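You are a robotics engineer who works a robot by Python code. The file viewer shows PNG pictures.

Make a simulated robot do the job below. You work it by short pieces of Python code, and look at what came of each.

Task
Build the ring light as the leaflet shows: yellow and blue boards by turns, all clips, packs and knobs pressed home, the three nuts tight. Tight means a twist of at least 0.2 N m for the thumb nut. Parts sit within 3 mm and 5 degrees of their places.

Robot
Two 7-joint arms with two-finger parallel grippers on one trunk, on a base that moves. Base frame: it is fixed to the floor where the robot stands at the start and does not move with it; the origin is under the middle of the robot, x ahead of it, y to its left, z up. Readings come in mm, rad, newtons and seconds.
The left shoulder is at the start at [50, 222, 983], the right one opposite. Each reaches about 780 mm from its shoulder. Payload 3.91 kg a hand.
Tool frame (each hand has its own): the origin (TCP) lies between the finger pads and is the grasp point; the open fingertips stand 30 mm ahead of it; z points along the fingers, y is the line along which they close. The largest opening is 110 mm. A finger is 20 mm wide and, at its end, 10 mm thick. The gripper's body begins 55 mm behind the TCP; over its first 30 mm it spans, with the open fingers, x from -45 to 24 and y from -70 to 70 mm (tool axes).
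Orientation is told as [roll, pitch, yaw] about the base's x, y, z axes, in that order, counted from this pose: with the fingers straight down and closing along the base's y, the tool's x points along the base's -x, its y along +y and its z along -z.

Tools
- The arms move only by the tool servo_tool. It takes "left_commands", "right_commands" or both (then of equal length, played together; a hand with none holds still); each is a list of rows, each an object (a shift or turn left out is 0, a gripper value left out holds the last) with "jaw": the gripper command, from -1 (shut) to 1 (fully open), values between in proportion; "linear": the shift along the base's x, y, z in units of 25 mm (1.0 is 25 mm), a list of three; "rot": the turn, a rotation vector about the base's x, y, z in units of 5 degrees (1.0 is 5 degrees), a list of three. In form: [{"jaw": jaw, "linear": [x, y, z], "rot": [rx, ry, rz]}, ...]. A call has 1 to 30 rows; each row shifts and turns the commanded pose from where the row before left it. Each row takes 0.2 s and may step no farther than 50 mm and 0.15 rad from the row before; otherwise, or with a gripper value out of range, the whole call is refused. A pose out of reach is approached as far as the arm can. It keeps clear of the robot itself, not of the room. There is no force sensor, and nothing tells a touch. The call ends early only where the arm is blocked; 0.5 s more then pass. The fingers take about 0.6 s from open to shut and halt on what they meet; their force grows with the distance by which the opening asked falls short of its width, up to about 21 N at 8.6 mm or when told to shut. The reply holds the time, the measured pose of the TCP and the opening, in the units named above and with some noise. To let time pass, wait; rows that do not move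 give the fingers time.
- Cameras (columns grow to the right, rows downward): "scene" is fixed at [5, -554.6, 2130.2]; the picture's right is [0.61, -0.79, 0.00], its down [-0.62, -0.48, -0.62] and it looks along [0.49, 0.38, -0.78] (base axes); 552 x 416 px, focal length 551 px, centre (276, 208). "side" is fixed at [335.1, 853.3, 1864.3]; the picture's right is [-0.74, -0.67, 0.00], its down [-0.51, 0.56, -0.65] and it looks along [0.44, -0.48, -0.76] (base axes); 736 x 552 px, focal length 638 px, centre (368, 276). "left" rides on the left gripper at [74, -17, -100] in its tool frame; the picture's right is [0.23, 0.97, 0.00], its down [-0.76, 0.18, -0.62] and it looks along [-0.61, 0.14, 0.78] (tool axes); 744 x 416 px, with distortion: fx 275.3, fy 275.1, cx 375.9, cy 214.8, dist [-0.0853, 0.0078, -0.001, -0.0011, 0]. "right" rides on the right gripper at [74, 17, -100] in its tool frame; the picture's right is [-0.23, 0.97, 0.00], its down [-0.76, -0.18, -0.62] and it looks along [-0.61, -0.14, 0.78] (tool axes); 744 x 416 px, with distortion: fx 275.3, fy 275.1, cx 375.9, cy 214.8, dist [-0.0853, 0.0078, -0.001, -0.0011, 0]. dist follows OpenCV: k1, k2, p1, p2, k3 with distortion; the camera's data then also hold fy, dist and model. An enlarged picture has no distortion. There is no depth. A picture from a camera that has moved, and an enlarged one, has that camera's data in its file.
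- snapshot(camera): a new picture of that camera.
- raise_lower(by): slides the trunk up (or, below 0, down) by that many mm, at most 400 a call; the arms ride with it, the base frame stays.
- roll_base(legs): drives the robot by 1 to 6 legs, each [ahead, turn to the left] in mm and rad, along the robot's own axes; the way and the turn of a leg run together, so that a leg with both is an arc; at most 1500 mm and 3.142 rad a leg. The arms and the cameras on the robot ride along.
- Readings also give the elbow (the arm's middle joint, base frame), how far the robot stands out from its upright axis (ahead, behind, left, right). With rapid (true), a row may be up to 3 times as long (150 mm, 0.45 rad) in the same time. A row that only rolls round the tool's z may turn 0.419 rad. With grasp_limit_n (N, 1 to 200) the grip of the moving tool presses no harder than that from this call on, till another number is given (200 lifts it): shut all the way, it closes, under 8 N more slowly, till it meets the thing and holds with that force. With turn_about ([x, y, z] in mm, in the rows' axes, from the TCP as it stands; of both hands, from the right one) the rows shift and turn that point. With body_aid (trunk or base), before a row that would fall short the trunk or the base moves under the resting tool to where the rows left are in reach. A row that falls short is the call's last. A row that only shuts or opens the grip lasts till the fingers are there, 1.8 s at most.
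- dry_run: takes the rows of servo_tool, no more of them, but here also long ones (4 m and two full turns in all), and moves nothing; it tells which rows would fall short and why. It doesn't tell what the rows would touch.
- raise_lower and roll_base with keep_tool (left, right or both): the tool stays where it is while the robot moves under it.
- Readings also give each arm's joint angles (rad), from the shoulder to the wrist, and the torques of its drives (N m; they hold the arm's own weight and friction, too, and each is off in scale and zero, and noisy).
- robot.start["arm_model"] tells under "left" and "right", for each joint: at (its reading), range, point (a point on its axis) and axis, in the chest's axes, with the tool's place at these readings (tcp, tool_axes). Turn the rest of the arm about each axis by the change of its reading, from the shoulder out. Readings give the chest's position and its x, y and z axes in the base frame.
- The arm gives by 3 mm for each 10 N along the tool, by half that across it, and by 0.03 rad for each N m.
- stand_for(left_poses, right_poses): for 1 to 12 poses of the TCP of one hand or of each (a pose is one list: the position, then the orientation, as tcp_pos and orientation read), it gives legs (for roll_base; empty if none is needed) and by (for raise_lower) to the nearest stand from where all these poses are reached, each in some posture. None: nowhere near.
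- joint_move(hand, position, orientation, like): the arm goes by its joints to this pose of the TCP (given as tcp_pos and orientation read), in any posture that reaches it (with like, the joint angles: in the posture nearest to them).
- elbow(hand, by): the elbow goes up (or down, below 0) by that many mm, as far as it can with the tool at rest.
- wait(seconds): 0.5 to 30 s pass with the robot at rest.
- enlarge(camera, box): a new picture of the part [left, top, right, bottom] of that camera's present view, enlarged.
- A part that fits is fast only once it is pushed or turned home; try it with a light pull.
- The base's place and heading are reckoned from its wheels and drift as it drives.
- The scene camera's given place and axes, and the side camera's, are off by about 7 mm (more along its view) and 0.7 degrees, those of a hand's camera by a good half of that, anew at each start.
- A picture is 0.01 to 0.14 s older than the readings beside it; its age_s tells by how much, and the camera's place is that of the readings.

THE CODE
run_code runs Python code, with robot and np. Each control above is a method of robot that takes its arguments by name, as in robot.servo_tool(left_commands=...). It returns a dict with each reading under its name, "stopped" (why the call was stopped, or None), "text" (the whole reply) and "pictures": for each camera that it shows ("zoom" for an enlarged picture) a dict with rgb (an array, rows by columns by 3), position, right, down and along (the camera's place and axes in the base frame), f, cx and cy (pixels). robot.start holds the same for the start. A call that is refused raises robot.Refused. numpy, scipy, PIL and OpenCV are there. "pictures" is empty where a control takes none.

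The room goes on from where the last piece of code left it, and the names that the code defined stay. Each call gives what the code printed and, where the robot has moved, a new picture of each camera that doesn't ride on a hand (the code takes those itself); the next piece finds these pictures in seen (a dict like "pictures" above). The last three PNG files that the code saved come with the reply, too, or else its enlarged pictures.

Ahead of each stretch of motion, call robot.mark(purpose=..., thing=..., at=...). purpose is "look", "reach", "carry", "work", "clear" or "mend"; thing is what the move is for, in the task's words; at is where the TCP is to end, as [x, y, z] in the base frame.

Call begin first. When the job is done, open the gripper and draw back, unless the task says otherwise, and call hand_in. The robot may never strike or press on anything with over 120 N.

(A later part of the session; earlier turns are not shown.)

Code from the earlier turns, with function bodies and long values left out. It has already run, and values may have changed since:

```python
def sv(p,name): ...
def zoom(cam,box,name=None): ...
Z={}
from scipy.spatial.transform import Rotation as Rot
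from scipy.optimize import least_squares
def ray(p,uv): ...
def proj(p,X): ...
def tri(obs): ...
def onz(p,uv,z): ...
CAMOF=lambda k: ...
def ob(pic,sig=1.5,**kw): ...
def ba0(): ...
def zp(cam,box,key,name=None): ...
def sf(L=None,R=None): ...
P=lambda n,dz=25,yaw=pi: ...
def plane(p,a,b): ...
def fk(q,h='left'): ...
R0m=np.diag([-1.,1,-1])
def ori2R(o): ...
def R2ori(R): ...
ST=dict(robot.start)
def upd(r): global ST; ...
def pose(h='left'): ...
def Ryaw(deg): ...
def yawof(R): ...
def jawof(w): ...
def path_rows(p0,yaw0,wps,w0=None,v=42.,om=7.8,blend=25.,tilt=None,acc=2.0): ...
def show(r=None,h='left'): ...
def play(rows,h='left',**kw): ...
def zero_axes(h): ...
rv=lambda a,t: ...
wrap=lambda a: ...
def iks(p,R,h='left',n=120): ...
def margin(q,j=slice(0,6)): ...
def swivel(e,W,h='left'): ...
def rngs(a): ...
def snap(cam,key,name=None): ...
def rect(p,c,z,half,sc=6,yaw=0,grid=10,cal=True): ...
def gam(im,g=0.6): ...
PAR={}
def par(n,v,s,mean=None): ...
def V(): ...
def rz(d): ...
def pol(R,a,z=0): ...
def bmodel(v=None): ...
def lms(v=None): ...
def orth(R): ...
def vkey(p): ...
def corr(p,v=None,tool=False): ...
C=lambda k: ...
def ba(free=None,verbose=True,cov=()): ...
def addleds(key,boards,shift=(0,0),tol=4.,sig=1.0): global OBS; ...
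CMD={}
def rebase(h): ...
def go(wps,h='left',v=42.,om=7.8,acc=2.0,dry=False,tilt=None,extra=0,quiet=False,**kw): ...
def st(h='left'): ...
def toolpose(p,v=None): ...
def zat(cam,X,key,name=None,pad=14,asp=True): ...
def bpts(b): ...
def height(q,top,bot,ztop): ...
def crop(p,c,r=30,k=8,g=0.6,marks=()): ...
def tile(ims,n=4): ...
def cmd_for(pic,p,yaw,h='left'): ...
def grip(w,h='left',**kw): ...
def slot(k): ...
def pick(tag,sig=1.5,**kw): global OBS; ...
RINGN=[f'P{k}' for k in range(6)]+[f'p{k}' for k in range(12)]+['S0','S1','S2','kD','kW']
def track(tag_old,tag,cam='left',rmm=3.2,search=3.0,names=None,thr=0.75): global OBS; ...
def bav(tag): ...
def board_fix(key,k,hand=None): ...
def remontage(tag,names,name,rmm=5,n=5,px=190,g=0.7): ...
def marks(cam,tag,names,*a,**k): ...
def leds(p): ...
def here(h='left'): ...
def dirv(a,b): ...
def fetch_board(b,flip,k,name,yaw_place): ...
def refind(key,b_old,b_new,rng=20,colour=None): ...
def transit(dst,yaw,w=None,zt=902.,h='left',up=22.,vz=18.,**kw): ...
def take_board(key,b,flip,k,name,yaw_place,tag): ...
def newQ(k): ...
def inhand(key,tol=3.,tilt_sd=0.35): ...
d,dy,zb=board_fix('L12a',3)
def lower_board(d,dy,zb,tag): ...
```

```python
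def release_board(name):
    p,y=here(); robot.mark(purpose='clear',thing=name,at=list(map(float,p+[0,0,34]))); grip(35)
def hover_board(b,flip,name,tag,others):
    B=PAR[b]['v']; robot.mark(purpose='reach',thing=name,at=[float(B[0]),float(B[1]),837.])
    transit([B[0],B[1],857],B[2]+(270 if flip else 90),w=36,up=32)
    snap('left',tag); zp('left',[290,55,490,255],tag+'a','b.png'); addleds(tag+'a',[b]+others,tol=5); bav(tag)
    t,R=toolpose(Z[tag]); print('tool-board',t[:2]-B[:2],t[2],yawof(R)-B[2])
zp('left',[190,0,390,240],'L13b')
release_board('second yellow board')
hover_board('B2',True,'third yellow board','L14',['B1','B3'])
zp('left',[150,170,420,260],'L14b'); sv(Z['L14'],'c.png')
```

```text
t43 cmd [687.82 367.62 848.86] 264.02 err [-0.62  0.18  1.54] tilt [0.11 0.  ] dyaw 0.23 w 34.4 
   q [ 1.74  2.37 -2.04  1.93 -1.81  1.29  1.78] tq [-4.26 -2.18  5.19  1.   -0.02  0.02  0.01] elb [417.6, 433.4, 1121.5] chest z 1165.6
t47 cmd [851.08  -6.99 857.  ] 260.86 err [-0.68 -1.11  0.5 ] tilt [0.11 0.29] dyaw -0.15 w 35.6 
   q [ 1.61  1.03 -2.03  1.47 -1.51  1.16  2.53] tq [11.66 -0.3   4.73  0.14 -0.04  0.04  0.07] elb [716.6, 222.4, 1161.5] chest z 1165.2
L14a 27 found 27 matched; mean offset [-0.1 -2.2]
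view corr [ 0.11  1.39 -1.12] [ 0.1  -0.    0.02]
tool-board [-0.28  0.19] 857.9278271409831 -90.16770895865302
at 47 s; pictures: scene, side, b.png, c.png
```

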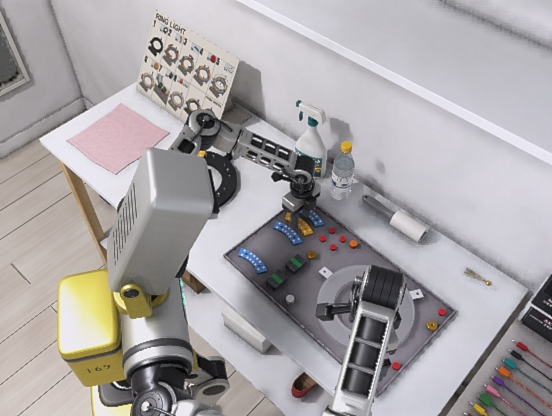

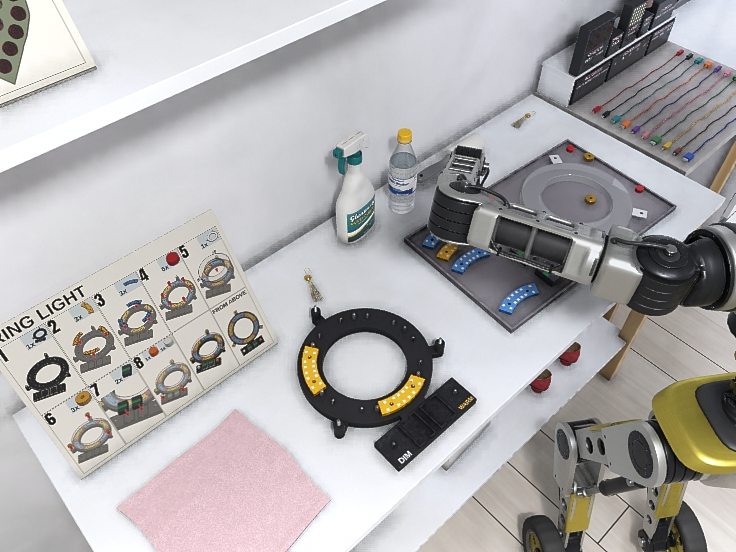

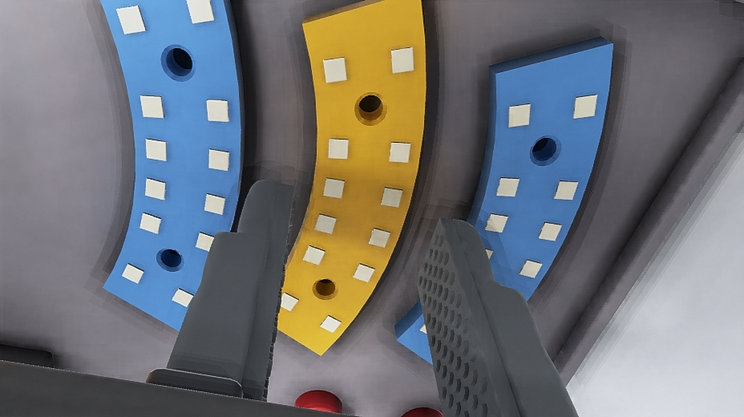

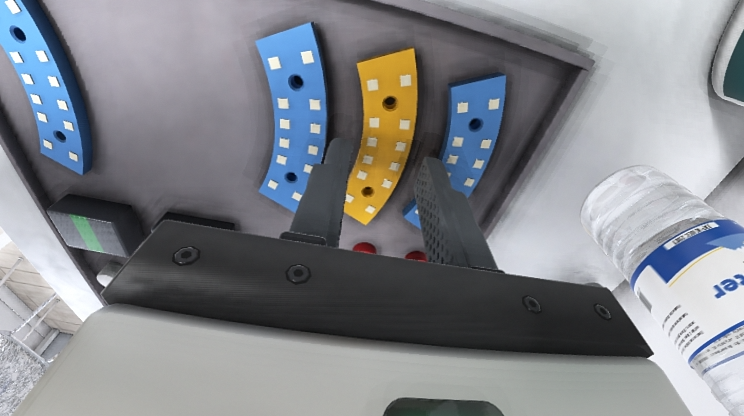

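```python
zp('left',[0,0,150,200],'L14c'); addleds('L14c',['B6'])
ba(cov=['cam_left','ring','bshape','B2',vkey(Z['L14'])])
take_board('L14a','B2',True,5,'third yellow board',204,'L15')
```

```text
L14c 20 found 10 matched; mean offset [ 0.21 -0.09]
it 3 rms 0.27 bad [] fing [-0.8  0.8 -0.2  0.7  0.2  0.2 -0.4 -0.3  0.7 -0.4  0.3 -0.2  0.9 -1.5 -0.7  0.6  0.3 -0.7  0.1  0.5]
cam_left [-4.91  3.8   6.61 -0.1  -0.06  0.15] +- [0.15 0.2  0.33 0.05 0.06 0.05]
ring [792.92 356.5   -6.05] +- [0.33 0.35 0.07]
bshape [813.52   8.01   3.2    9.5   20.5    0.72] +- [0.51 0.02 0.01 0.02 0.04 0.2 ]
B2 [851.02  -7.26  -9.18] +- [0.35 0.35 0.13]
view_left_845.5_67.1_959.4 [ 0.17  1.11 -0.98  0.07  0.02 -0.02] +- [0.39 0.44 0.35 0.1  0.07 0.05]
t48 cmd [851.34  -7.12 836.71] 261.02 err [ 0.46 -0.68  1.09] tilt [0.11 0.29] dyaw -0.31 w 35.6 
   q [ 1.56  1.01 -2.03  1.44 -1.51  1.11  2.52] tq [10.93 -0.41  4.95 -0.45 -0.13 -0.11 -0.01] elb [717.7, 214.6, 1153.5] chest z 1165.2
t49 cmd [851.34  -7.12 836.71] 261.02 err [ 0.46 -0.58  0.89] tilt [0.11 0.29] dyaw 0.21 w 26.5 
   q [ 1.56  1.01 -2.03  1.44 -1.51  1.11  2.53] tq [11.36 -0.38  4.68  0.06 -0.05  0.06  0.07] elb [717.7, 214.6, 1153.5] chest z 1165.2
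t52 cmd [835.99 259.56 866.  ] 203.95 err [-0.09  0.94 -0.1 ] tilt [0.   0.17] dyaw -0.03 w 26.5 
   q [ 1.76  1.75 -2.08  1.6  -1.62  1.25  0.98] tq [ 2.59 -2.3   5.59 -0.06 -0.08 -0.03  0.05] elb [595.5, 385.9, 1145.6] chest z 1165.0
in hand [ 0.09  0.37 23.52] rot deg [ 0.02 -0.28  0.09] n 6 med 0.06
L15 ['P2', 'P4', 'P5', 'p4', 'p5', 'p9', 'p10', 'kD']
at 52 s; pictures: scene, side, a.png, c.png
```

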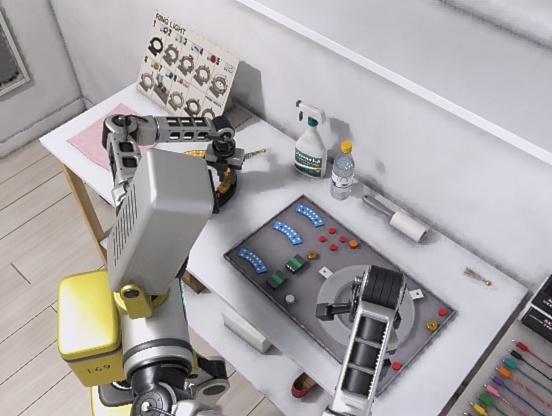

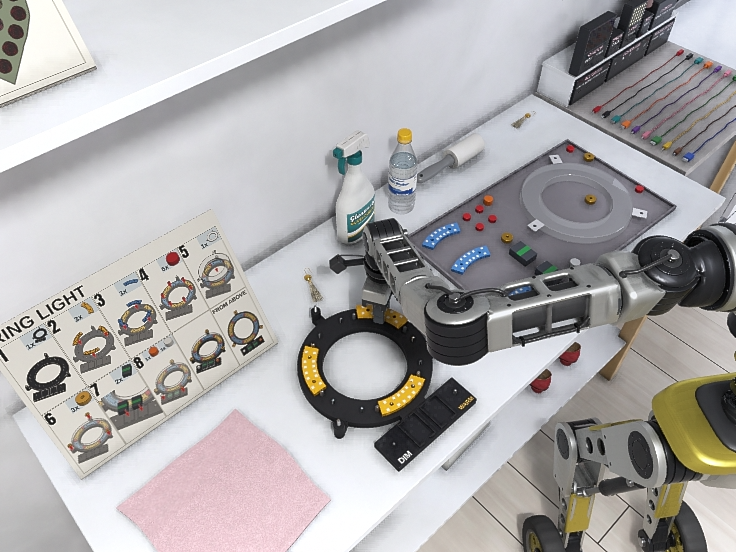

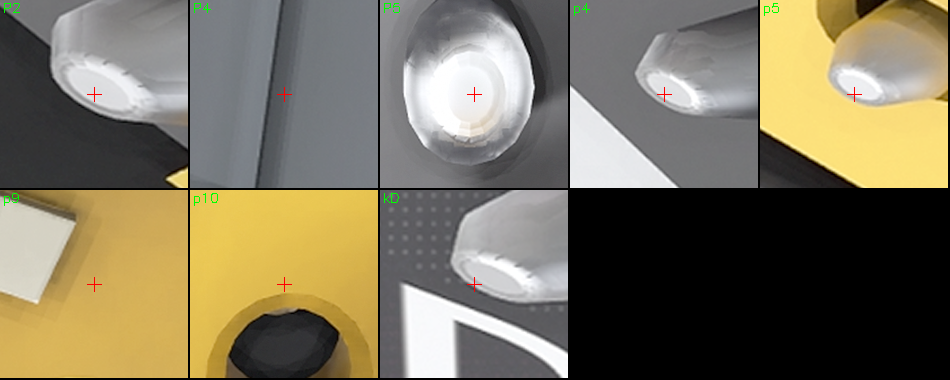

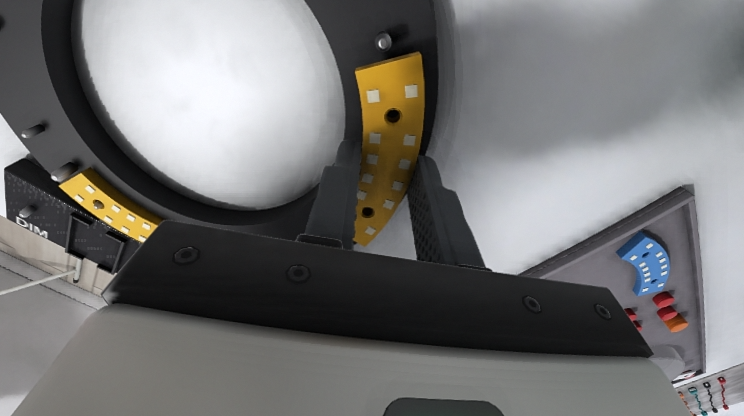

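```python
pick('L15',P2=(98,90),P5=(472,95),p4=(671,90),p5=(858,86),kD=(494,277))
zp('left',[590,200,720,340],'L15b'); addleds('L15b',['B1'],tol=6,sig=1.5)
ba(cov=['ring','knobpins',vkey(Z['L15'])])
d,dy,zb=board_fix('L15a',5)
assert np.linalg.norm(d)<3 and abs(dy)<1.5
lower_board(d,dy,zb,'L16')
```

```text
L15b 12 found 12 matched; mean offset [-0.47  2.76]
it 3 rms 0.27 bad [] fing [-0.8  0.8 -0.2  0.8  0.3  0.2 -0.5 -0.3  0.7 -0.4  0.3 -0.2  0.9 -1.5 -0.7  0.6  0.2 -0.7  0.1  0.5]
ring [792.91 356.48  -6.04] +- [0.32 0.32 0.06]
knobpins [-162.07   78.11  826.63] +- [0.47 0.25 0.52]
view_left_895.8_305.3_965.4 [ 0.15  0.04  0.65 -0.06 -0.    0.04] +- [0.35 0.38 0.32 0.06 0.09 0.04]
in hand [ 0.08  0.37 23.53] rot deg [ 0.02 -0.28  0.08] n 6 med 0.06
board top z 842.6 needs [0.63 0.03] dyaw 0.23 tilt [-0.29 -0.04]
t54 cmd [836.62 259.59 848.44] 204.19 err [-1.42 -0.09  1.86] tilt [0.   0.17] dyaw -0.26 w 26.5 
   q [ 1.74  1.72 -2.12  1.58 -1.6   1.18  0.98] tq [ 3.05 -2.94  5.31 -0.29  0.02 -0.04  0.01] elb [598.3, 383.0, 1147.9] chest z 1165.0
in hand [ 0.06  0.37 23.55] rot deg [ 0.1  -0.33  0.08] n 9 med 0.09
at 54 s; pictures: scene, side, b.png
```

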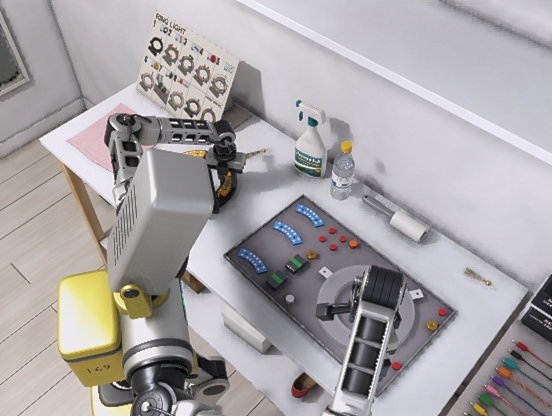

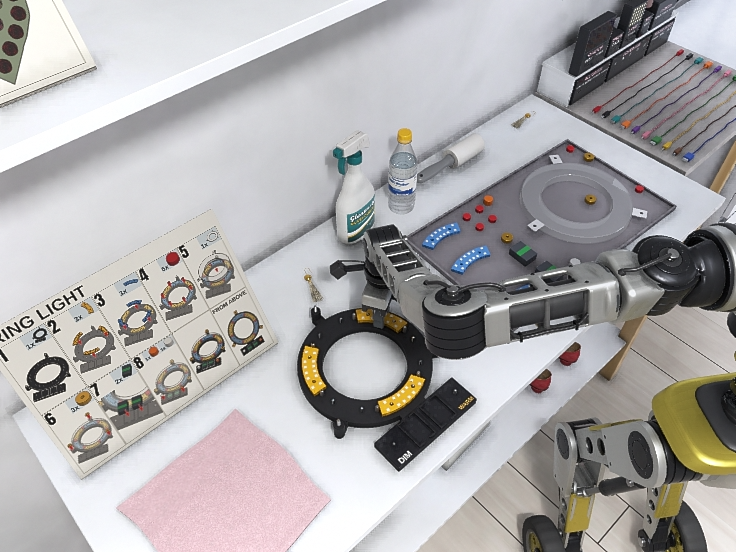

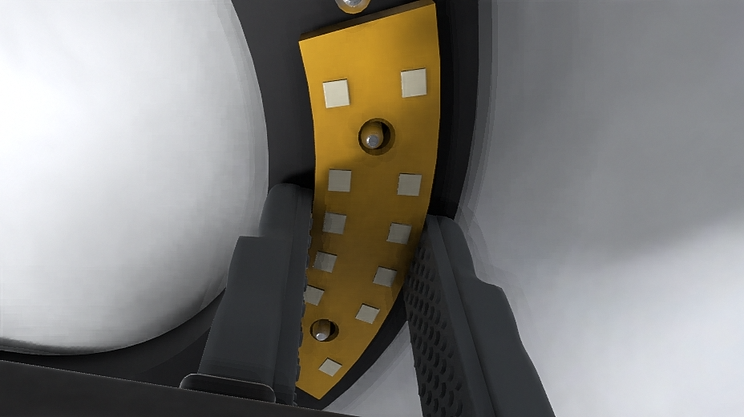

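```python
def onx(q,uv,x): o,d=ray(q,uv); return o+d*(x-o[0])/d[0]
q=corr(Z['L1b'],None,True)
for uv in [(268,63),(225,56),(203,68),(184,131),(153,131),(140,165),(128,210),(112,238),(80,328)]: print(uv,onx(q,uv,9.5)+[0,19.05,0],onx(q,uv,6)+[0,19.05,0])
q=C('L6b'); L=lms()
for uv in [(551,272),(472,304),(510,271),(505,309)]: X=onz(q,uv,835); print(X,np.linalg.norm(X[:2]-L['S2'][:2]))
sv(rect(Z['L6b'],L['S2'],835,25,sc=12,grid=5),'a.png')
```

```text
(268, 63) [ 9.5  -0.98 30.76] [ 6.   -0.96 38.69]
(225, 56) [ 9.5  -8.11 29.86] [ 6.   -8.54 37.73]
(203, 68) [  9.5  -10.9   23.64] [  6.   -11.51  31.12]
(184, 131) [  9.5  -10.69   2.72] [  6.   -11.28   8.91]
(153, 131) [  9.5  -14.64   1.05] [  6.   -15.47   7.13]
(140, 165) [  9.5  -14.61  -8.03] [  6.   -15.45  -2.51]
(128, 210) [  9.5  -14.02 -18.19] [  6.   -14.82 -13.29]
(112, 238) [  9.5  -14.58 -24.03] [  6.   -15.41 -19.5 ]
(80, 328) [  9.5  -14.33 -39.01] [  6.   -15.14 -35.41]
[709.75 227.54 835.  ] 10.090252003511598
[702.47 245.44 835.  ] 9.23672514359116
[715.37 239.52 835.  ] 9.880285493712375
[695.31 234.6  835.  ] 10.783558821618252
at 54 s; pictures: a.png
```

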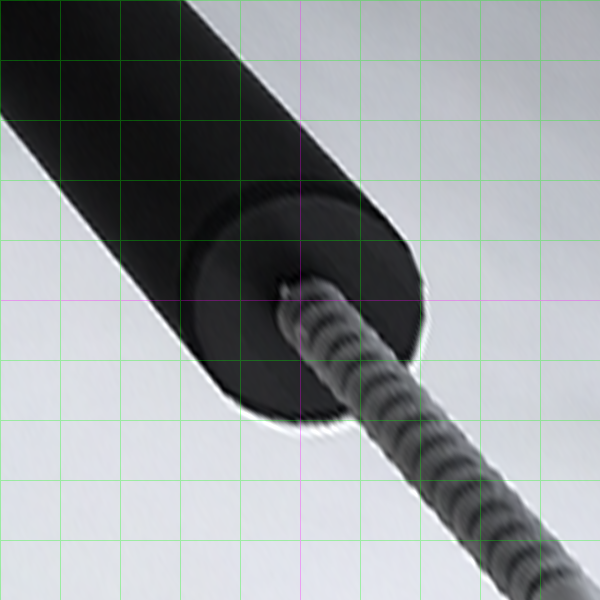

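```python
release_board('third yellow board')
hover_board('B1',True,'first blue board','L17',['B3'])
t,R=toolpose(Z['L17']); assert np.linalg.norm(t[:2]-PAR['B1']['v'][:2])<4
take_board('L17a','B1',True,0,'first blue board',264,'L18')
```

```text
t54 cmd [836.62 259.59 848.44] 204.19 err [-1.32 -0.09  1.86] tilt [0.11 0.11] dyaw 0.14 w 34.8 
   q [ 1.74  1.72 -2.12  1.58 -1.6   1.18  0.99] tq [ 3.49 -2.62  5.36  0.4  -0.08  0.04  0.04] elb [598.3, 383.0, 1147.9] chest z 1165.0
t58 cmd [897.48 -14.8  857.  ] 260.80 err [ 0.42 -1.8  -1.6 ] tilt [-0.06  0.29] dyaw 0.02 w 34.8 
   q [ 1.57  0.91 -2.    1.19 -1.41  1.17  2.35] tq [12.26 -0.51  4.38 -0.69 -0.04 -0.03  0.04] elb [723.6, 184.8, 1155.1] chest z 1165.4
L17a 15 found 15 matched; mean offset [-1.1  -1.72]
view corr [0.98 1.5  0.05] [ 0.07 -0.04  0.  ]
tool-board [-0.06 -1.81] 856.1285482989144 -89.98594237274743
t59 cmd [897.54 -12.99 838.56] 260.79 err [ 0.16 -1.71  0.74] tilt [-0.06  0.29] dyaw 0.03 w 34.8 
   q [ 1.52  0.9  -2.    1.16 -1.41  1.13  2.34] tq [12.43 -0.58  4.79 -0.63  0.03 -0.01 -0.03] elb [725.4, 180.7, 1148.2] chest z 1165.4
t59 cmd [897.54 -12.99 838.56] 260.79 err [ 0.16 -1.91  0.74] tilt [-0.06  0.29] dyaw 0.03 w 26.5 
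   q [ 1.52  0.9  -2.    1.16 -1.41  1.13  2.34] tq [12.46  0.18  4.51 -0.89  0.    0.    0.06] elb [725.4, 180.7, 1148.2] chest z 1165.4
t63 cmd [898.43 345.31 866.  ] 263.96 err [-0.13  0.39  0.5 ] tilt [0.06 0.63] dyaw -0.16 w 27.1 
   q [ 1.63  1.6  -2.04  1.09 -1.38  1.21  1.61] tq [ 4.06 -1.17  4.7  -0.67 -0.05 -0.08 -0.01] elb [625.5, 362.5, 1152.1] chest z 1162.5
in hand [-1.2   0.3  25.51] rot deg [-0.01 -0.26  0.18] n 8 med 0.10
L18 ['P0', 'P3', 'P5', 'p0', 'p6', 'p7', 'p11', 'S0', 'S2']
at 63 s; pictures: scene, side, b.png, a.png, c.png
```

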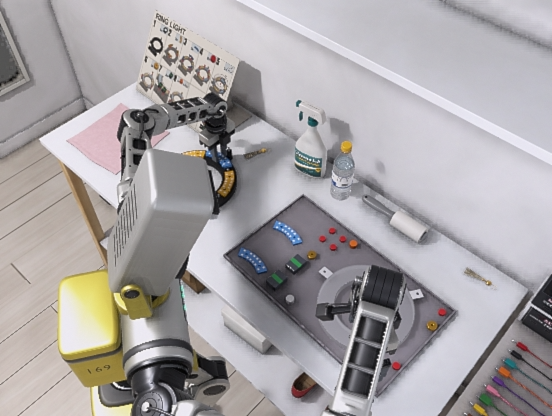

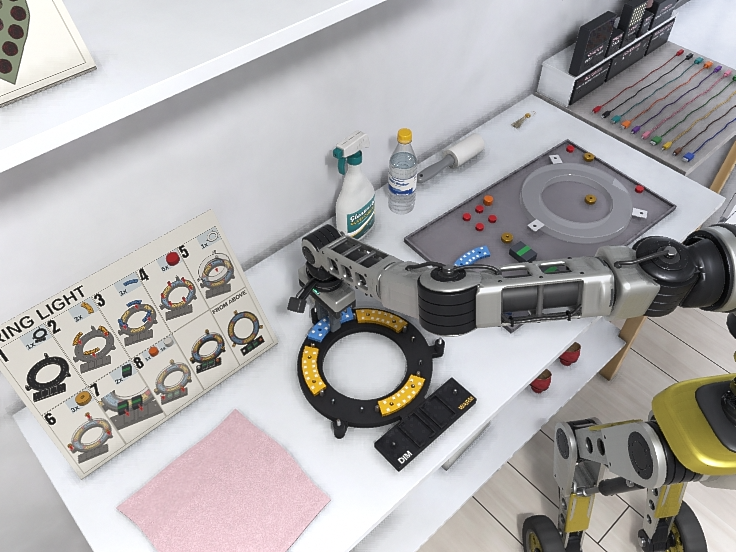

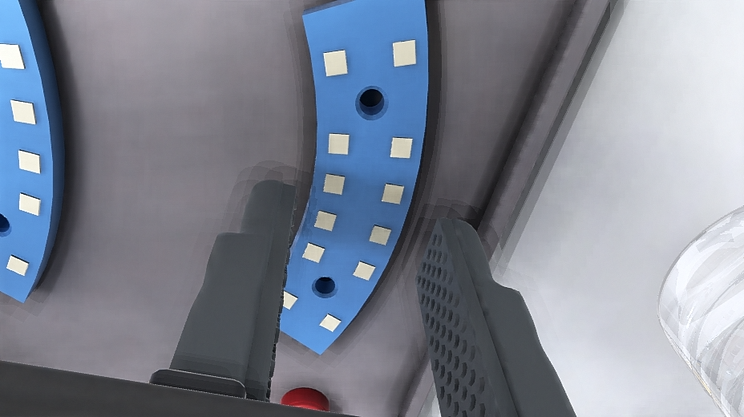

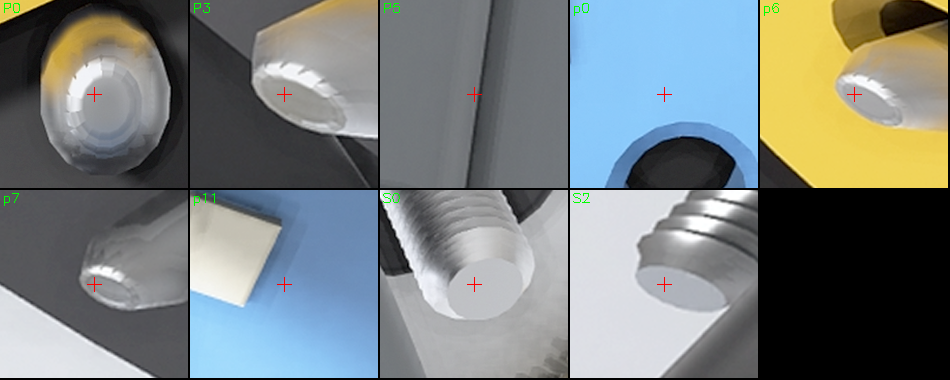

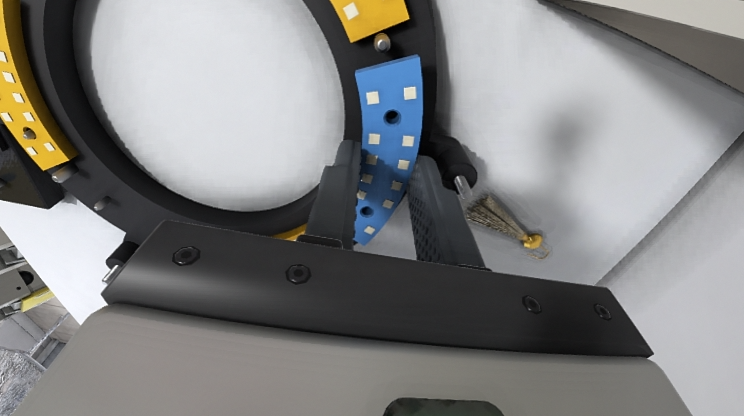

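```python
pick('L18',P0=(108,104),P3=(300,103),p6=(871,103),p7=(111,290),S0=(485,287),S2=(682,288))
ba(cov=['cam_left','ring',vkey(Z['L18'])])
d,dy,zb=board_fix('L18a',0)
assert np.linalg.norm(d)<3 and abs(dy)<1.5
lower_board(d,dy,zb,'L19')
```

```text
it 3 rms 0.27 bad [] fing [-1.1  1.  -0.   0.7  0.3  0.3 -0.6 -0.3  0.7 -0.1  0.4 -0.1  0.8 -1.7 -0.8  0.6  0.2 -1.  -0.   0.5]
cam_left [-4.92  3.75  6.44 -0.12 -0.06  0.18] +- [0.13 0.19 0.32 0.05 0.05 0.05]
ring [793.04 356.41  -6.09] +- [0.29 0.3  0.06]
view_left_890.0_419.3_967.2 [-0.75  0.12  0.17 -0.02 -0.09  0.01] +- [0.34 0.38 0.34 0.08 0.06 0.05]
in hand [-1.12  0.28 25.4 ] rot deg [-0.01 -0.26  0.22] n 8 med 0.10
board top z 841.4 needs [0.25 1.32] dyaw 0.44 tilt [ 0.19 -0.04]
t64 cmd [898.68 346.63 849.61] 264.40 err [-1.08 -1.23  1.59] tilt [0.4  0.11] dyaw -0.14 w 27.1 
   q [ 1.59  1.58 -2.07  1.06 -1.32  1.15  1.59] tq [ 3.99 -0.86  3.94 -1.57 -0.08  0.01  0.05] elb [631.2, 361.3, 1152.3] chest z 1162.6
in hand [-1.12  0.28 25.38] rot deg [ 0.01 -0.26  0.23] n 8 med 0.10
at 64 s; pictures: scene, side, b.png
```

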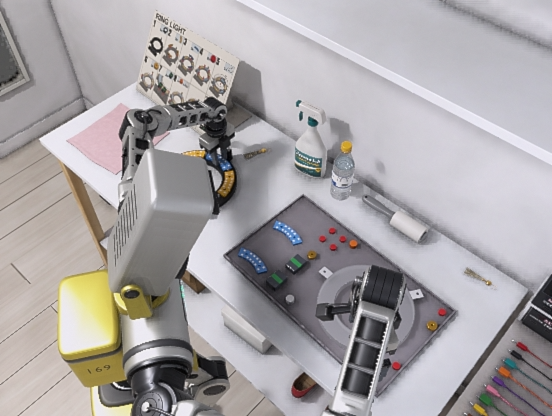

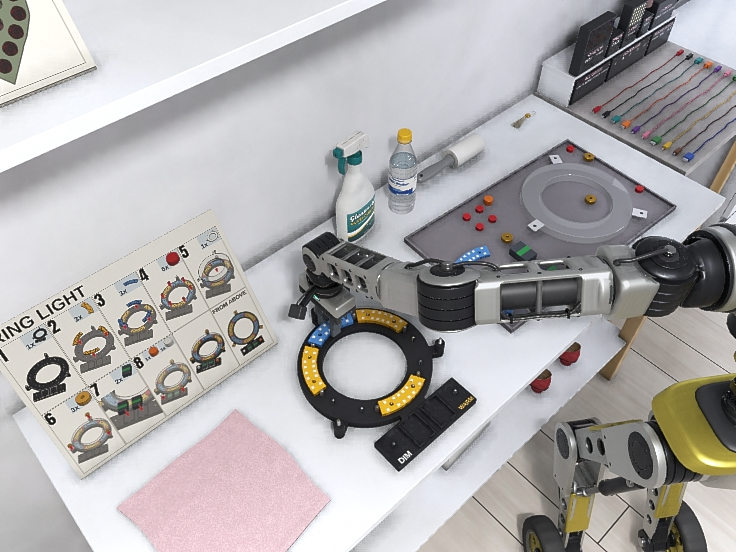

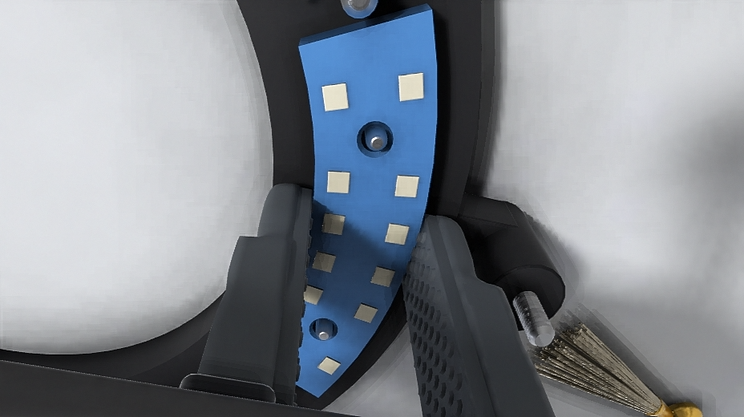

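```python
def release_board(name):
    p,y=here(); robot.mark(purpose='clear',thing=name,at=list(map(float,p+[0,0,34]))); grip(33.5)
release_board('first blue board')
hover_board('B3',True,'second blue board','L20',['B6'])
t,R=toolpose(Z['L20']); assert np.linalg.norm(t[:2]-PAR['B3']['v'][:2])<4
take_board('L20a','B3',True,4,'second blue board',144,'L21')
```

```text
t65 cmd [898.68 346.63 849.61] 264.40 err [-1.08 -1.23  1.49] tilt [0.4  0.11] dyaw -0.14 w 33.7 
   q [ 1.59  1.58 -2.07  1.06 -1.32  1.15  1.59] tq [ 4.41 -0.59  4.48 -1.35 -0.04 -0.02  0.05] elb [631.2, 361.3, 1152.3] chest z 1162.5
t68 cmd [804.47   0.04 857.  ] 260.78 err [-1.37 -1.04  0.5 ] tilt [0.17 0.34] dyaw 0.27 w 35.8 
   q [ 1.59  1.12 -1.99  1.7  -1.62  1.17  2.7 ] tq [ 9.55  0.3   5.08  0.46 -0.04 -0.07  0.02] elb [706.0, 244.0, 1163.3] chest z 1167.2
L20a 11 found 11 matched; mean offset [ 0.13 -2.37]
view corr [-0.05  1.69 -0.73] [ 0.11  0.   -0.  ]
tool-board [-0.98 -1.19] 857.3339521068933 -89.80461960649797
t69 cmd [805.45   1.22 837.45] 260.59 err [-0.75 -0.42 -0.55] tilt [0.23 0.29] dyaw -0.11 w 35.8 
   q [ 1.54  1.1  -2.    1.67 -1.64  1.12  2.69] tq [10.03 -0.22  5.11  0.26 -0.1  -0.06  0.05] elb [709.6, 242.3, 1154.9] chest z 1167.2
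t70 cmd [805.45   1.22 837.45] 260.59 err [-0.75 -0.32 -0.75] tilt [0.23 0.29] dyaw -0.11 w 26.6 
   q [ 1.54  1.1  -2.    1.67 -1.64  1.12  2.69] tq [9.88 0.15 4.89 0.71 0.02 0.07 0.04] elb [709.6, 242.3, 1154.9] chest z 1167.2
t75 cmd [730.53 270.64 866.  ] 143.91 err [-0.43 -0.24  0.8 ] tilt [-0.23 -0.06] dyaw 0.07 w 26.6 
   q [ 1.67  2.08 -2.01  2.02 -1.78  1.28  0.06] tq [-0.86 -1.93  5.26  0.81  0.08 -0.05 -0.05] elb [504.5, 427.1, 1146.0] chest z 1164.9
in hand [-0.17  0.39 23.88] rot deg [ 0.07 -0.42 -0.32] n 9 med 0.08
L21 ['P1', 'P3', 'P4', 'p2', 'p3', 'p7', 'p8', 'S1', 'S2']
at 75 s; pictures: scene, side, b.png, a.png, c.png
```

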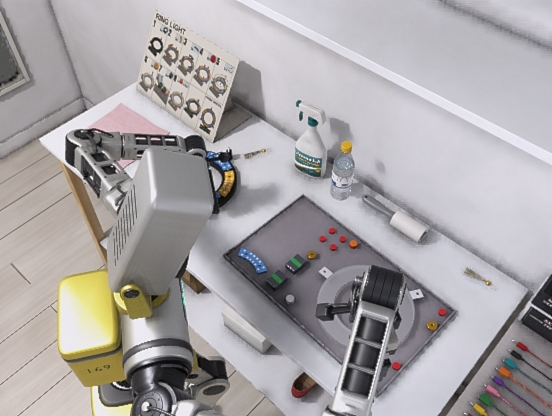

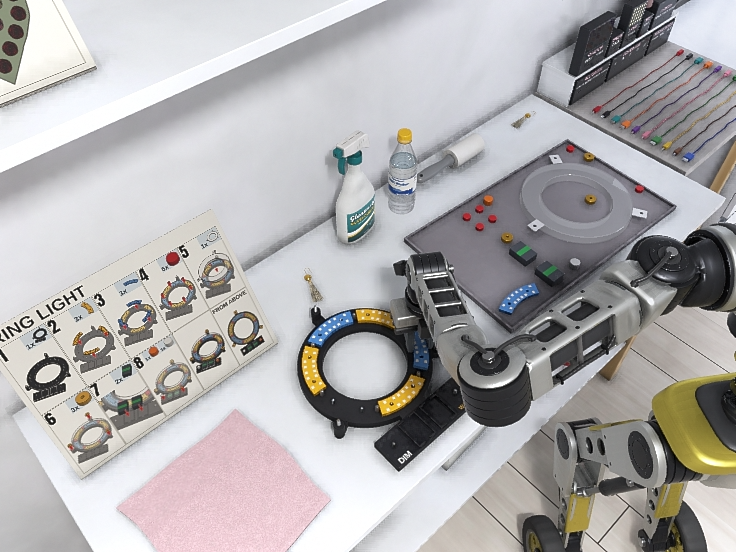

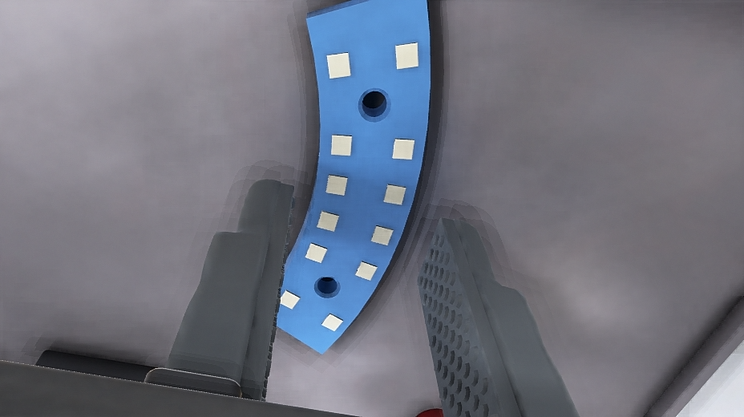

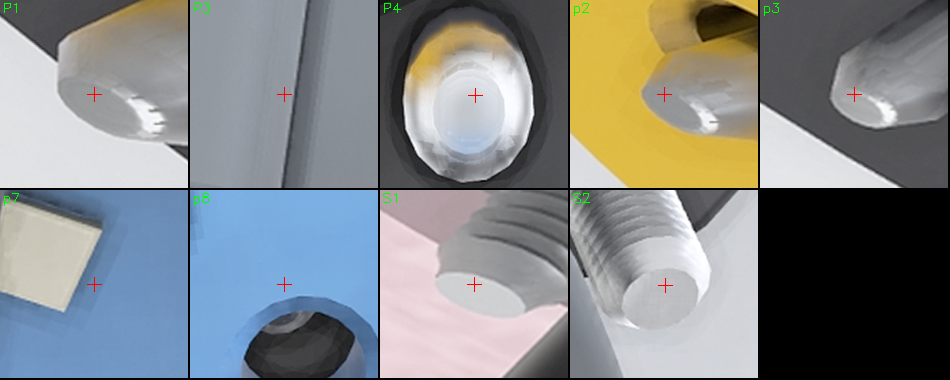

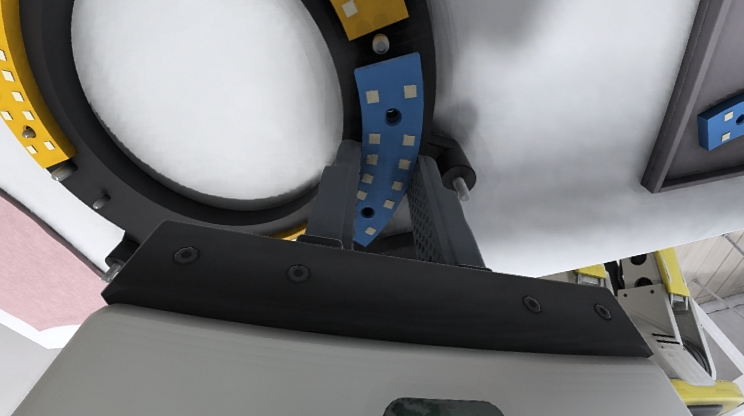

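```python
pick('L21',P1=(98,113),P4=(469,112),p2=(674,110),p3=(859,108),S1=(481,293),S2=(660,298))
ba(cov=['cam_left','ring',vkey(Z['L21'])])
d,dy,zb=board_fix('L21a',4)
assert np.linalg.norm(d)<3 and abs(dy)<1.5
lower_board(d,dy,zb,'L22')
```

```text
it 3 rms 0.28 bad [] fing [-1.4  1.   0.2  0.8  0.4  0.4 -0.8 -0.2  0.8  0.1  0.5  0.   0.7 -1.8 -1.   0.7  0.1 -1.  -0.2  0.5]
cam_left [-4.89  3.75  6.27 -0.13 -0.07  0.19] +- [0.13 0.18 0.31 0.05 0.05 0.05]
ring [793.05 356.42  -6.1 ] +- [0.28 0.28 0.06]
view_left_799.9_240.2_966.0 [ 0.45 -0.56 -0.18  0.02 -0.01 -0.02] +- [0.31 0.33 0.32 0.06 0.08 0.04]
in hand [-0.1   0.37 23.78] rot deg [ 0.07 -0.43 -0.31] n 9 med 0.08
board top z 842.2 needs [0.32 0.89] dyaw -0.37 tilt [-0.58  0.28]
t76 cmd [730.84 271.53 848.82] 143.54 err [-0.04 -1.03  0.78] tilt [0.17 0.11] dyaw 0.21 w 26.6 
   q [ 1.66  2.05 -2.06  2.   -1.79  1.21  0.05] tq [-1.1  -0.89  4.9   1.29 -0.07 -0.08  0.01] elb [509.5, 423.4, 1143.2] chest z 1164.9
in hand [-0.07  0.36 23.71] rot deg [ 0.1  -0.36 -0.32] n 9 med 0.05
at 76 s; pictures: scene, side, b.png
```

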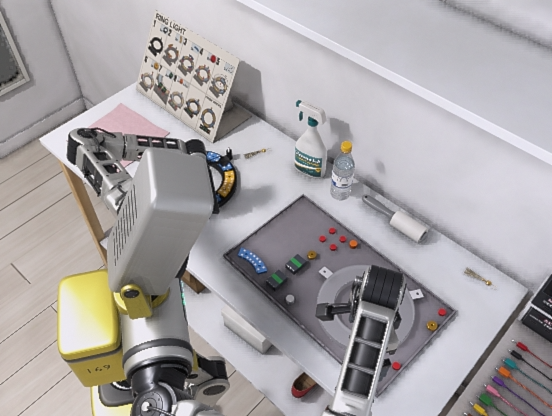

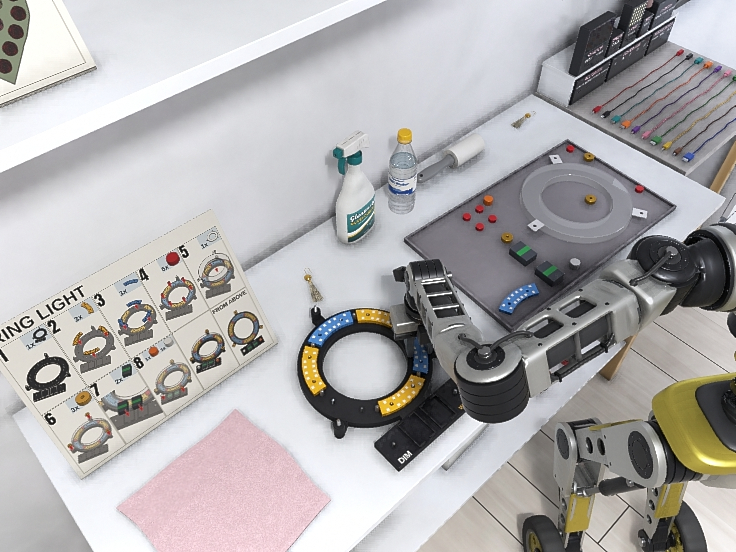

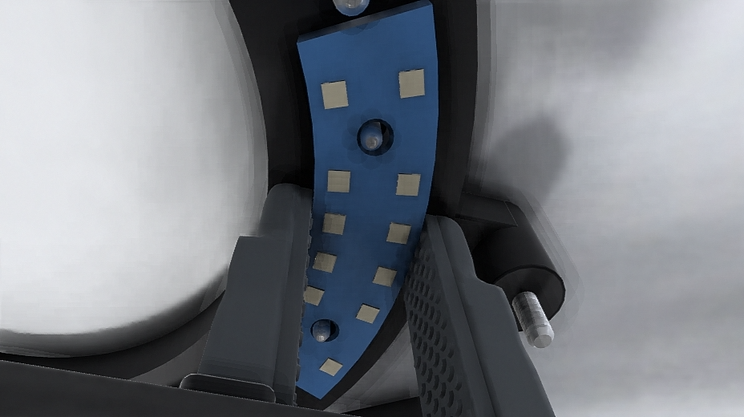

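```python
def hover_board(b,flip,name,tag,others,up=52):
    B=PAR[b]['v']; robot.mark(purpose='reach',thing=name,at=[float(B[0]),float(B[1]),837.])
    transit([B[0],B[1],857],B[2]+(270 if flip else 90),w=36,up=up,zt=905)
    snap('left',tag); zp('left',[290,55,490,255],tag+'a','b.png'); addleds(tag+'a',[b]+others,tol=5); bav(tag)
    t,R=toolpose(Z[tag]); print('tool-board',t[:2]-B[:2],t[2],yawof(R)-B[2])
release_board('second blue board')
hover_board('B6',False,'third blue board','L23',[])
zp('left',[200,0,500,80],'L23b')
t,R=toolpose(Z['L23']); assert np.linalg.norm(t[:2]-PAR['B6']['v'][:2])<4
take_board('L23a','B6',False,2,'third blue board',204,'L24')
```

```text
t77 cmd [730.84 271.53 848.82] 143.54 err [-0.24 -1.53 -0.42] tilt [0.17 0.17] dyaw 0.21 w 33.8 
   q [ 1.66  2.05 -2.07  1.99 -1.79  1.21  0.05] tq [-0.6  -1.69  5.36  0.73 -0.01  0.02  0.05] elb [509.5, 423.4, 1143.2] chest z 1164.9
t81 cmd [665.11  22.61 857.  ] 80.71 err [-1.81 -0.51  0.6 ] tilt [0.06 0.06] dyaw 0.14 w 35.8 
   q [ 1.5   1.28 -1.98  2.25 -1.9   1.22 -0.01] tq [ 6.59 -0.02  4.13  1.93 -0.09 -0.09  0.  ] elb [688.2, 289.6, 1151.3] chest z 1167.5
L23a 12 found 12 matched; mean offset [0.87 0.2 ]
view corr [-0.74 -0.31  0.27] [-0.01  0.04  0.01]
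tool-board [-1.   -1.32] 856.4622123730919 90.04745532613931
t82 cmd [666.11  23.93 838.49] 80.66 err [-0.21  0.27  0.41] tilt [0.06 0.06] dyaw 0.18 w 35.8 
   q [ 1.46  1.26 -2.    2.21 -1.94  1.17 -0.  ] tq [ 7.    0.1   3.98  1.42 -0.07 -0.02  0.05] elb [690.8, 284.9, 1147.4] chest z 1167.5
t82 cmd [666.11  23.93 838.49] 80.66 err [-0.11  0.27  0.31] tilt [0.06 0.06] dyaw 0.18 w 26.4 
   q [ 1.46  1.26 -2.    2.21 -1.94  1.17 -0.  ] tq [ 6.71  0.7   4.26  1.64  0.04 -0.02  0.01] elb [690.8, 284.9, 1147.4] chest z 1167.5
t87 cmd [750.04 453.46 866.  ] 203.90 err [-0.84  0.44  0.2 ] tilt [0.17 0.57] dyaw -0.21 w 26.4 
   q [ 1.77  2.21 -1.96  1.48 -1.67  1.32  0.41] tq [-3.46 -2.69  5.49  0.94 -0.02 -0.02 -0.03] elb [472.7, 432.8, 1126.7] chest z 1165.5
in hand [ 0.04 -0.43 24.48] rot deg [0.05 0.1  0.13] n 10 med 0.07
L24 ['P1', 'P2', 'P4', 'P5', 'p0', 'p2', 'p3', 'p4', 'p9', 'p10', 'p11', 'S1']
at 87 s; pictures: scene, side, b.png, a.png, c.png
```

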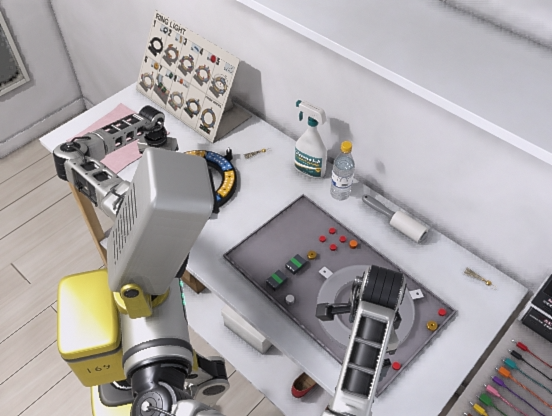

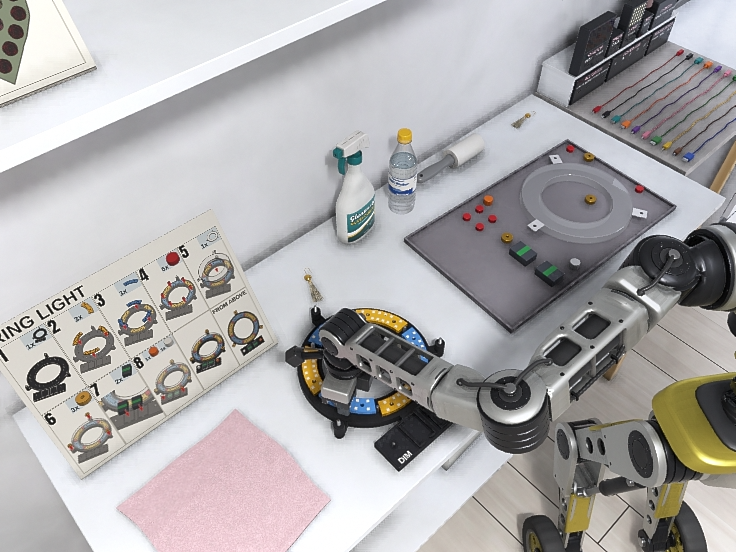

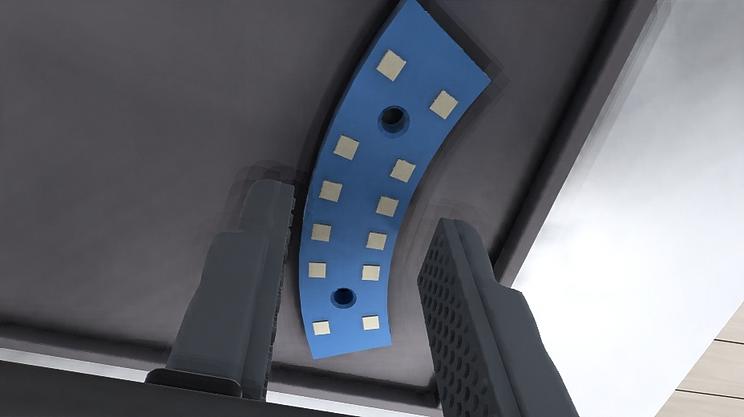

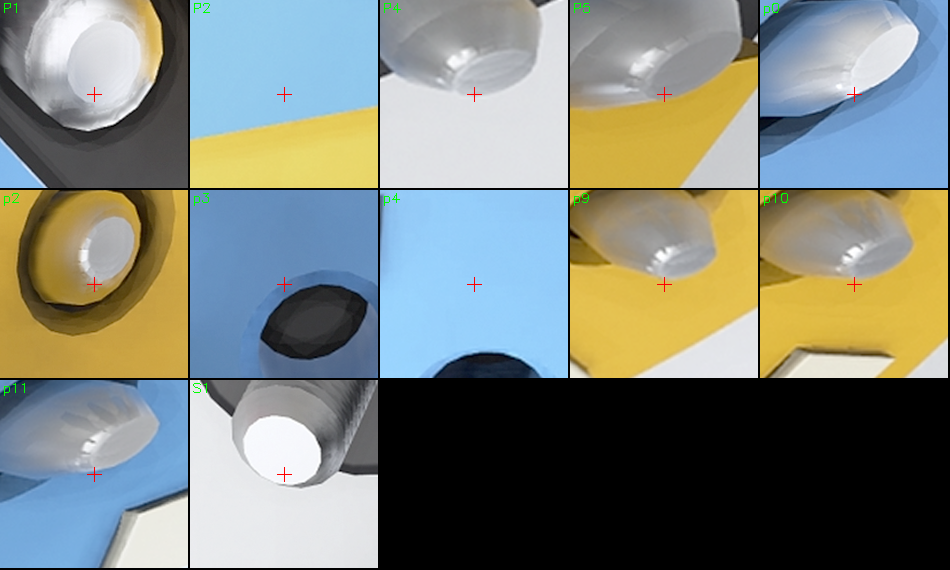

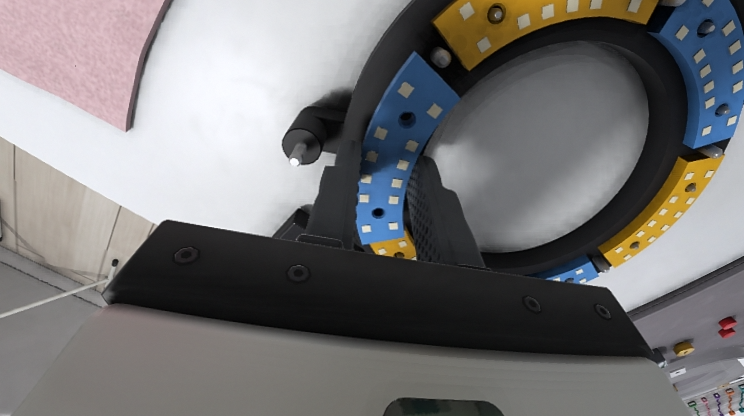

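```python
pick('L24',P1=(106,62),P4=(495,73),P5=(690,64),p0=(887,57),p2=(112,248),p9=(689,262),p10=(885,255),p11=(127,442),S1=(282,450))
bav('L24')
for k in (0,3,4,5): newQ(k)
zp('left',[620,0,744,155],'L24b'); zp('left',[430,0,670,70],'L24c'); zp('left',[520,150,744,290],'L24d')
for k in 'bcd': addleds('L24'+k,['Q0','Q1','Q4','Q5'],tol=3,sig=1.3)
addleds('L13a',['Q3'],tol=0.01) if False else None
ba(cov=['cam_left','ring','Q0','Q1','Q5',vkey(Z['L24'])])
d,dy,zb=board_fix('L24a',2)
assert np.linalg.norm(d)<3 and abs(dy)<1.5
lower_board(d,dy,zb,'L25')
```

```text
view corr [-1.5  -0.5  -0.23] [-0.09 -0.04 -0.01]
L24b 19 found 17 matched; mean offset [-0.03 -0.29]
L24c 9 found 8 matched; mean offset [0.25 0.25]
L24d 11 found 9 matched; mean offset [ 0.09 -0.97]
it 2 rms 0.28 bad [] fing [-1.4  1.1  0.1  0.7  0.4  0.4 -0.8 -0.3  0.8  0.2  0.5  0.1  0.8 -1.9 -0.9  0.6  0.1 -1.1 -0.1  0.5]
cam_left [-4.89  3.75  6.31 -0.12 -0.07  0.21] +- [0.12 0.18 0.31 0.04 0.05 0.04]
ring [793.26 356.5   -6.11] +- [0.25 0.26 0.05]
Q0 [898.48 344.77  -6.1  825.48] +- [0.46 0.64 0.15 0.69]
Q1 [856.45 441.79  53.95 825.21] +- [0.31 0.31 0.09 0.45]
Q5 [836.38 258.52 293.92 825.33] +- [0.3  0.92 0.39 0.7 ]
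view_left_811.2_498.2_966.5 [-1.24 -0.48 -0.22 -0.08 -0.03 -0.02] +- [0.33 0.34 0.28 0.05 0.06 0.04]
in hand [ 0.03 -0.43 24.52] rot deg [0.05 0.1  0.15] n 10 med 0.07
board top z 841.4 needs [0.51 0.79] dyaw 0.36 tilt [-0.46  0.17]
t89 cmd [750.55 454.26 849.64] 204.26 err [-0.15 -1.96  0.36] tilt [0.29 0.  ] dyaw -0.05 w 26.4 
   q [ 1.79  2.19 -2.02  1.44 -1.66  1.28  0.41] tq [-2.57 -3.7   4.96  0.02 -0.07 -0.21 -0.08] elb [472.8, 430.9, 1118.0] chest z 1165.6
in hand [ 0.05 -0.44 24.46] rot deg [0.08 0.15 0.13] n 10 med 0.08
at 89 s; pictures: scene, side, b.png
```

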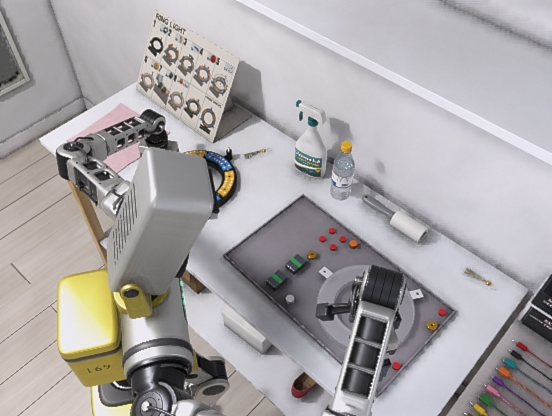

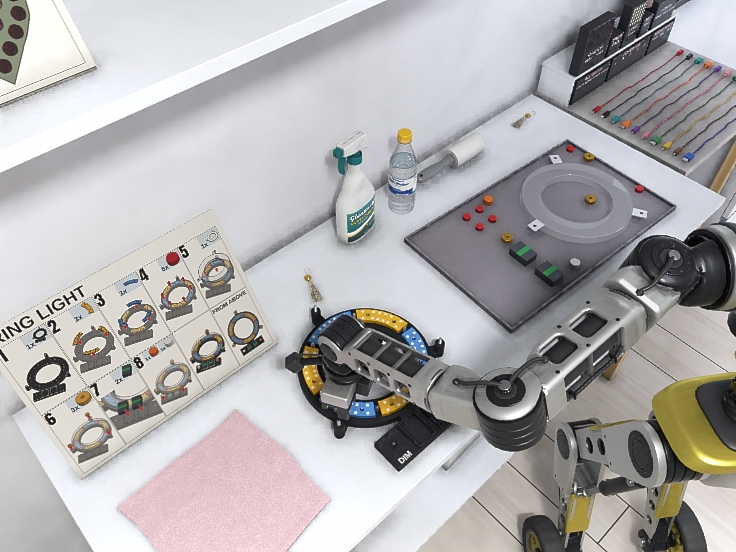

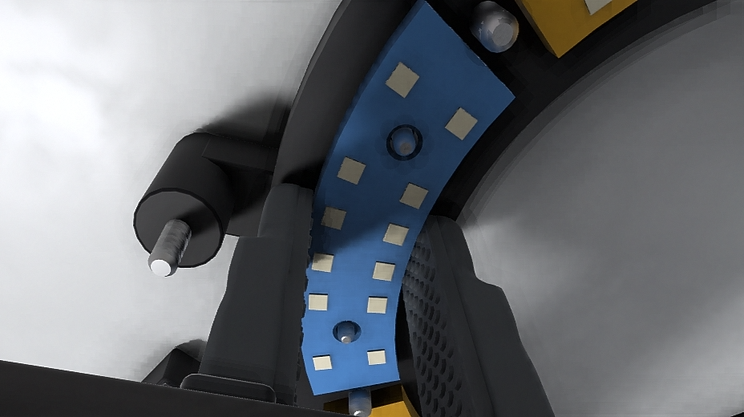

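```python
for n in ['c1','c2','c3','c4','c5','c6','or','wh','n1','n2','n3','t1','t2','t3']: print(n,PAR[n]['v'],PAR[n]['sd'])
release_board('third blue board')
c=PAR['c4']['v']; robot.mark(purpose='reach',thing='first clip',at=[float(c[0]),float(c[1]),838.])
transit([c[0],c[1],856],204,w=28,up=35)
snap('left','L26','a.png'); zp('left',[320,90,450,210],'L26a','b.png')
```

```text
c1 [ 884.8  -100.87  814.14] [0.77 0.78 0.71]
c2 [ 877.89 -142.69  814.13] [0.78 0.8  0.71]
c3 [ 836.24 -135.47  814.13] [0.75 0.79 0.71]
c4 [843.16 -94.29 814.13] [0.74 0.77 0.71]
c5 [ 833.5  -483.46  814.14] [1.43 1.48 0.71]
c6 [ 628.09 -458.64  814.14] [1.22 1.36 0.71]
or [ 878.76 -178.05  819.37] [1.46 1.6  1.15]
wh [ 621.84 -136.44  819.37] [0.79 0.97 1.14]
n1 [ 774.74 -103.03  820.47] [0.74 0.78 0.96]
n2 [ 697.34 -340.88  820.47] [1.26 1.35 0.96]
n3 [ 778.95 -480.23  820.47] [1.4  1.53 0.96]
t1 [ 743.89 -166.31  826.58] [0.75 0.81 0.94]
t2 [ 834.63 -406.51  826.58] [1.42 1.47 0.94]
t3 [ 581.76 -364.91  826.58] [1.08 1.26 0.94]
t89 cmd [750.55 454.26 849.64] 204.26 err [ 0.45 -1.36 -1.44] tilt [0.29 0.  ] dyaw -0.05 w 33.5 
   q [ 1.79  2.19 -2.03  1.44 -1.66  1.28  0.41] tq [-3.27 -3.65  5.49  0.44  0.    0.01  0.05] elb [474.5, 431.7, 1122.2] chest z 1165.5
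t94 cmd [843.16 -94.29 856.  ] 204.00 err [-0.36 -1.41 -1.4 ] tilt [0.17 0.11] dyaw -0.19 w 27.7 
   q [ 1.55  0.78 -1.96  1.31 -1.48  1.17  1.62] tq [14.04  0.14  4.83  0.06 -0.1  -0.07  0.04] elb [730.0, 147.9, 1155.5] chest z 1167.4
at 94 s; pictures: scene, side, a.png, b.png
```

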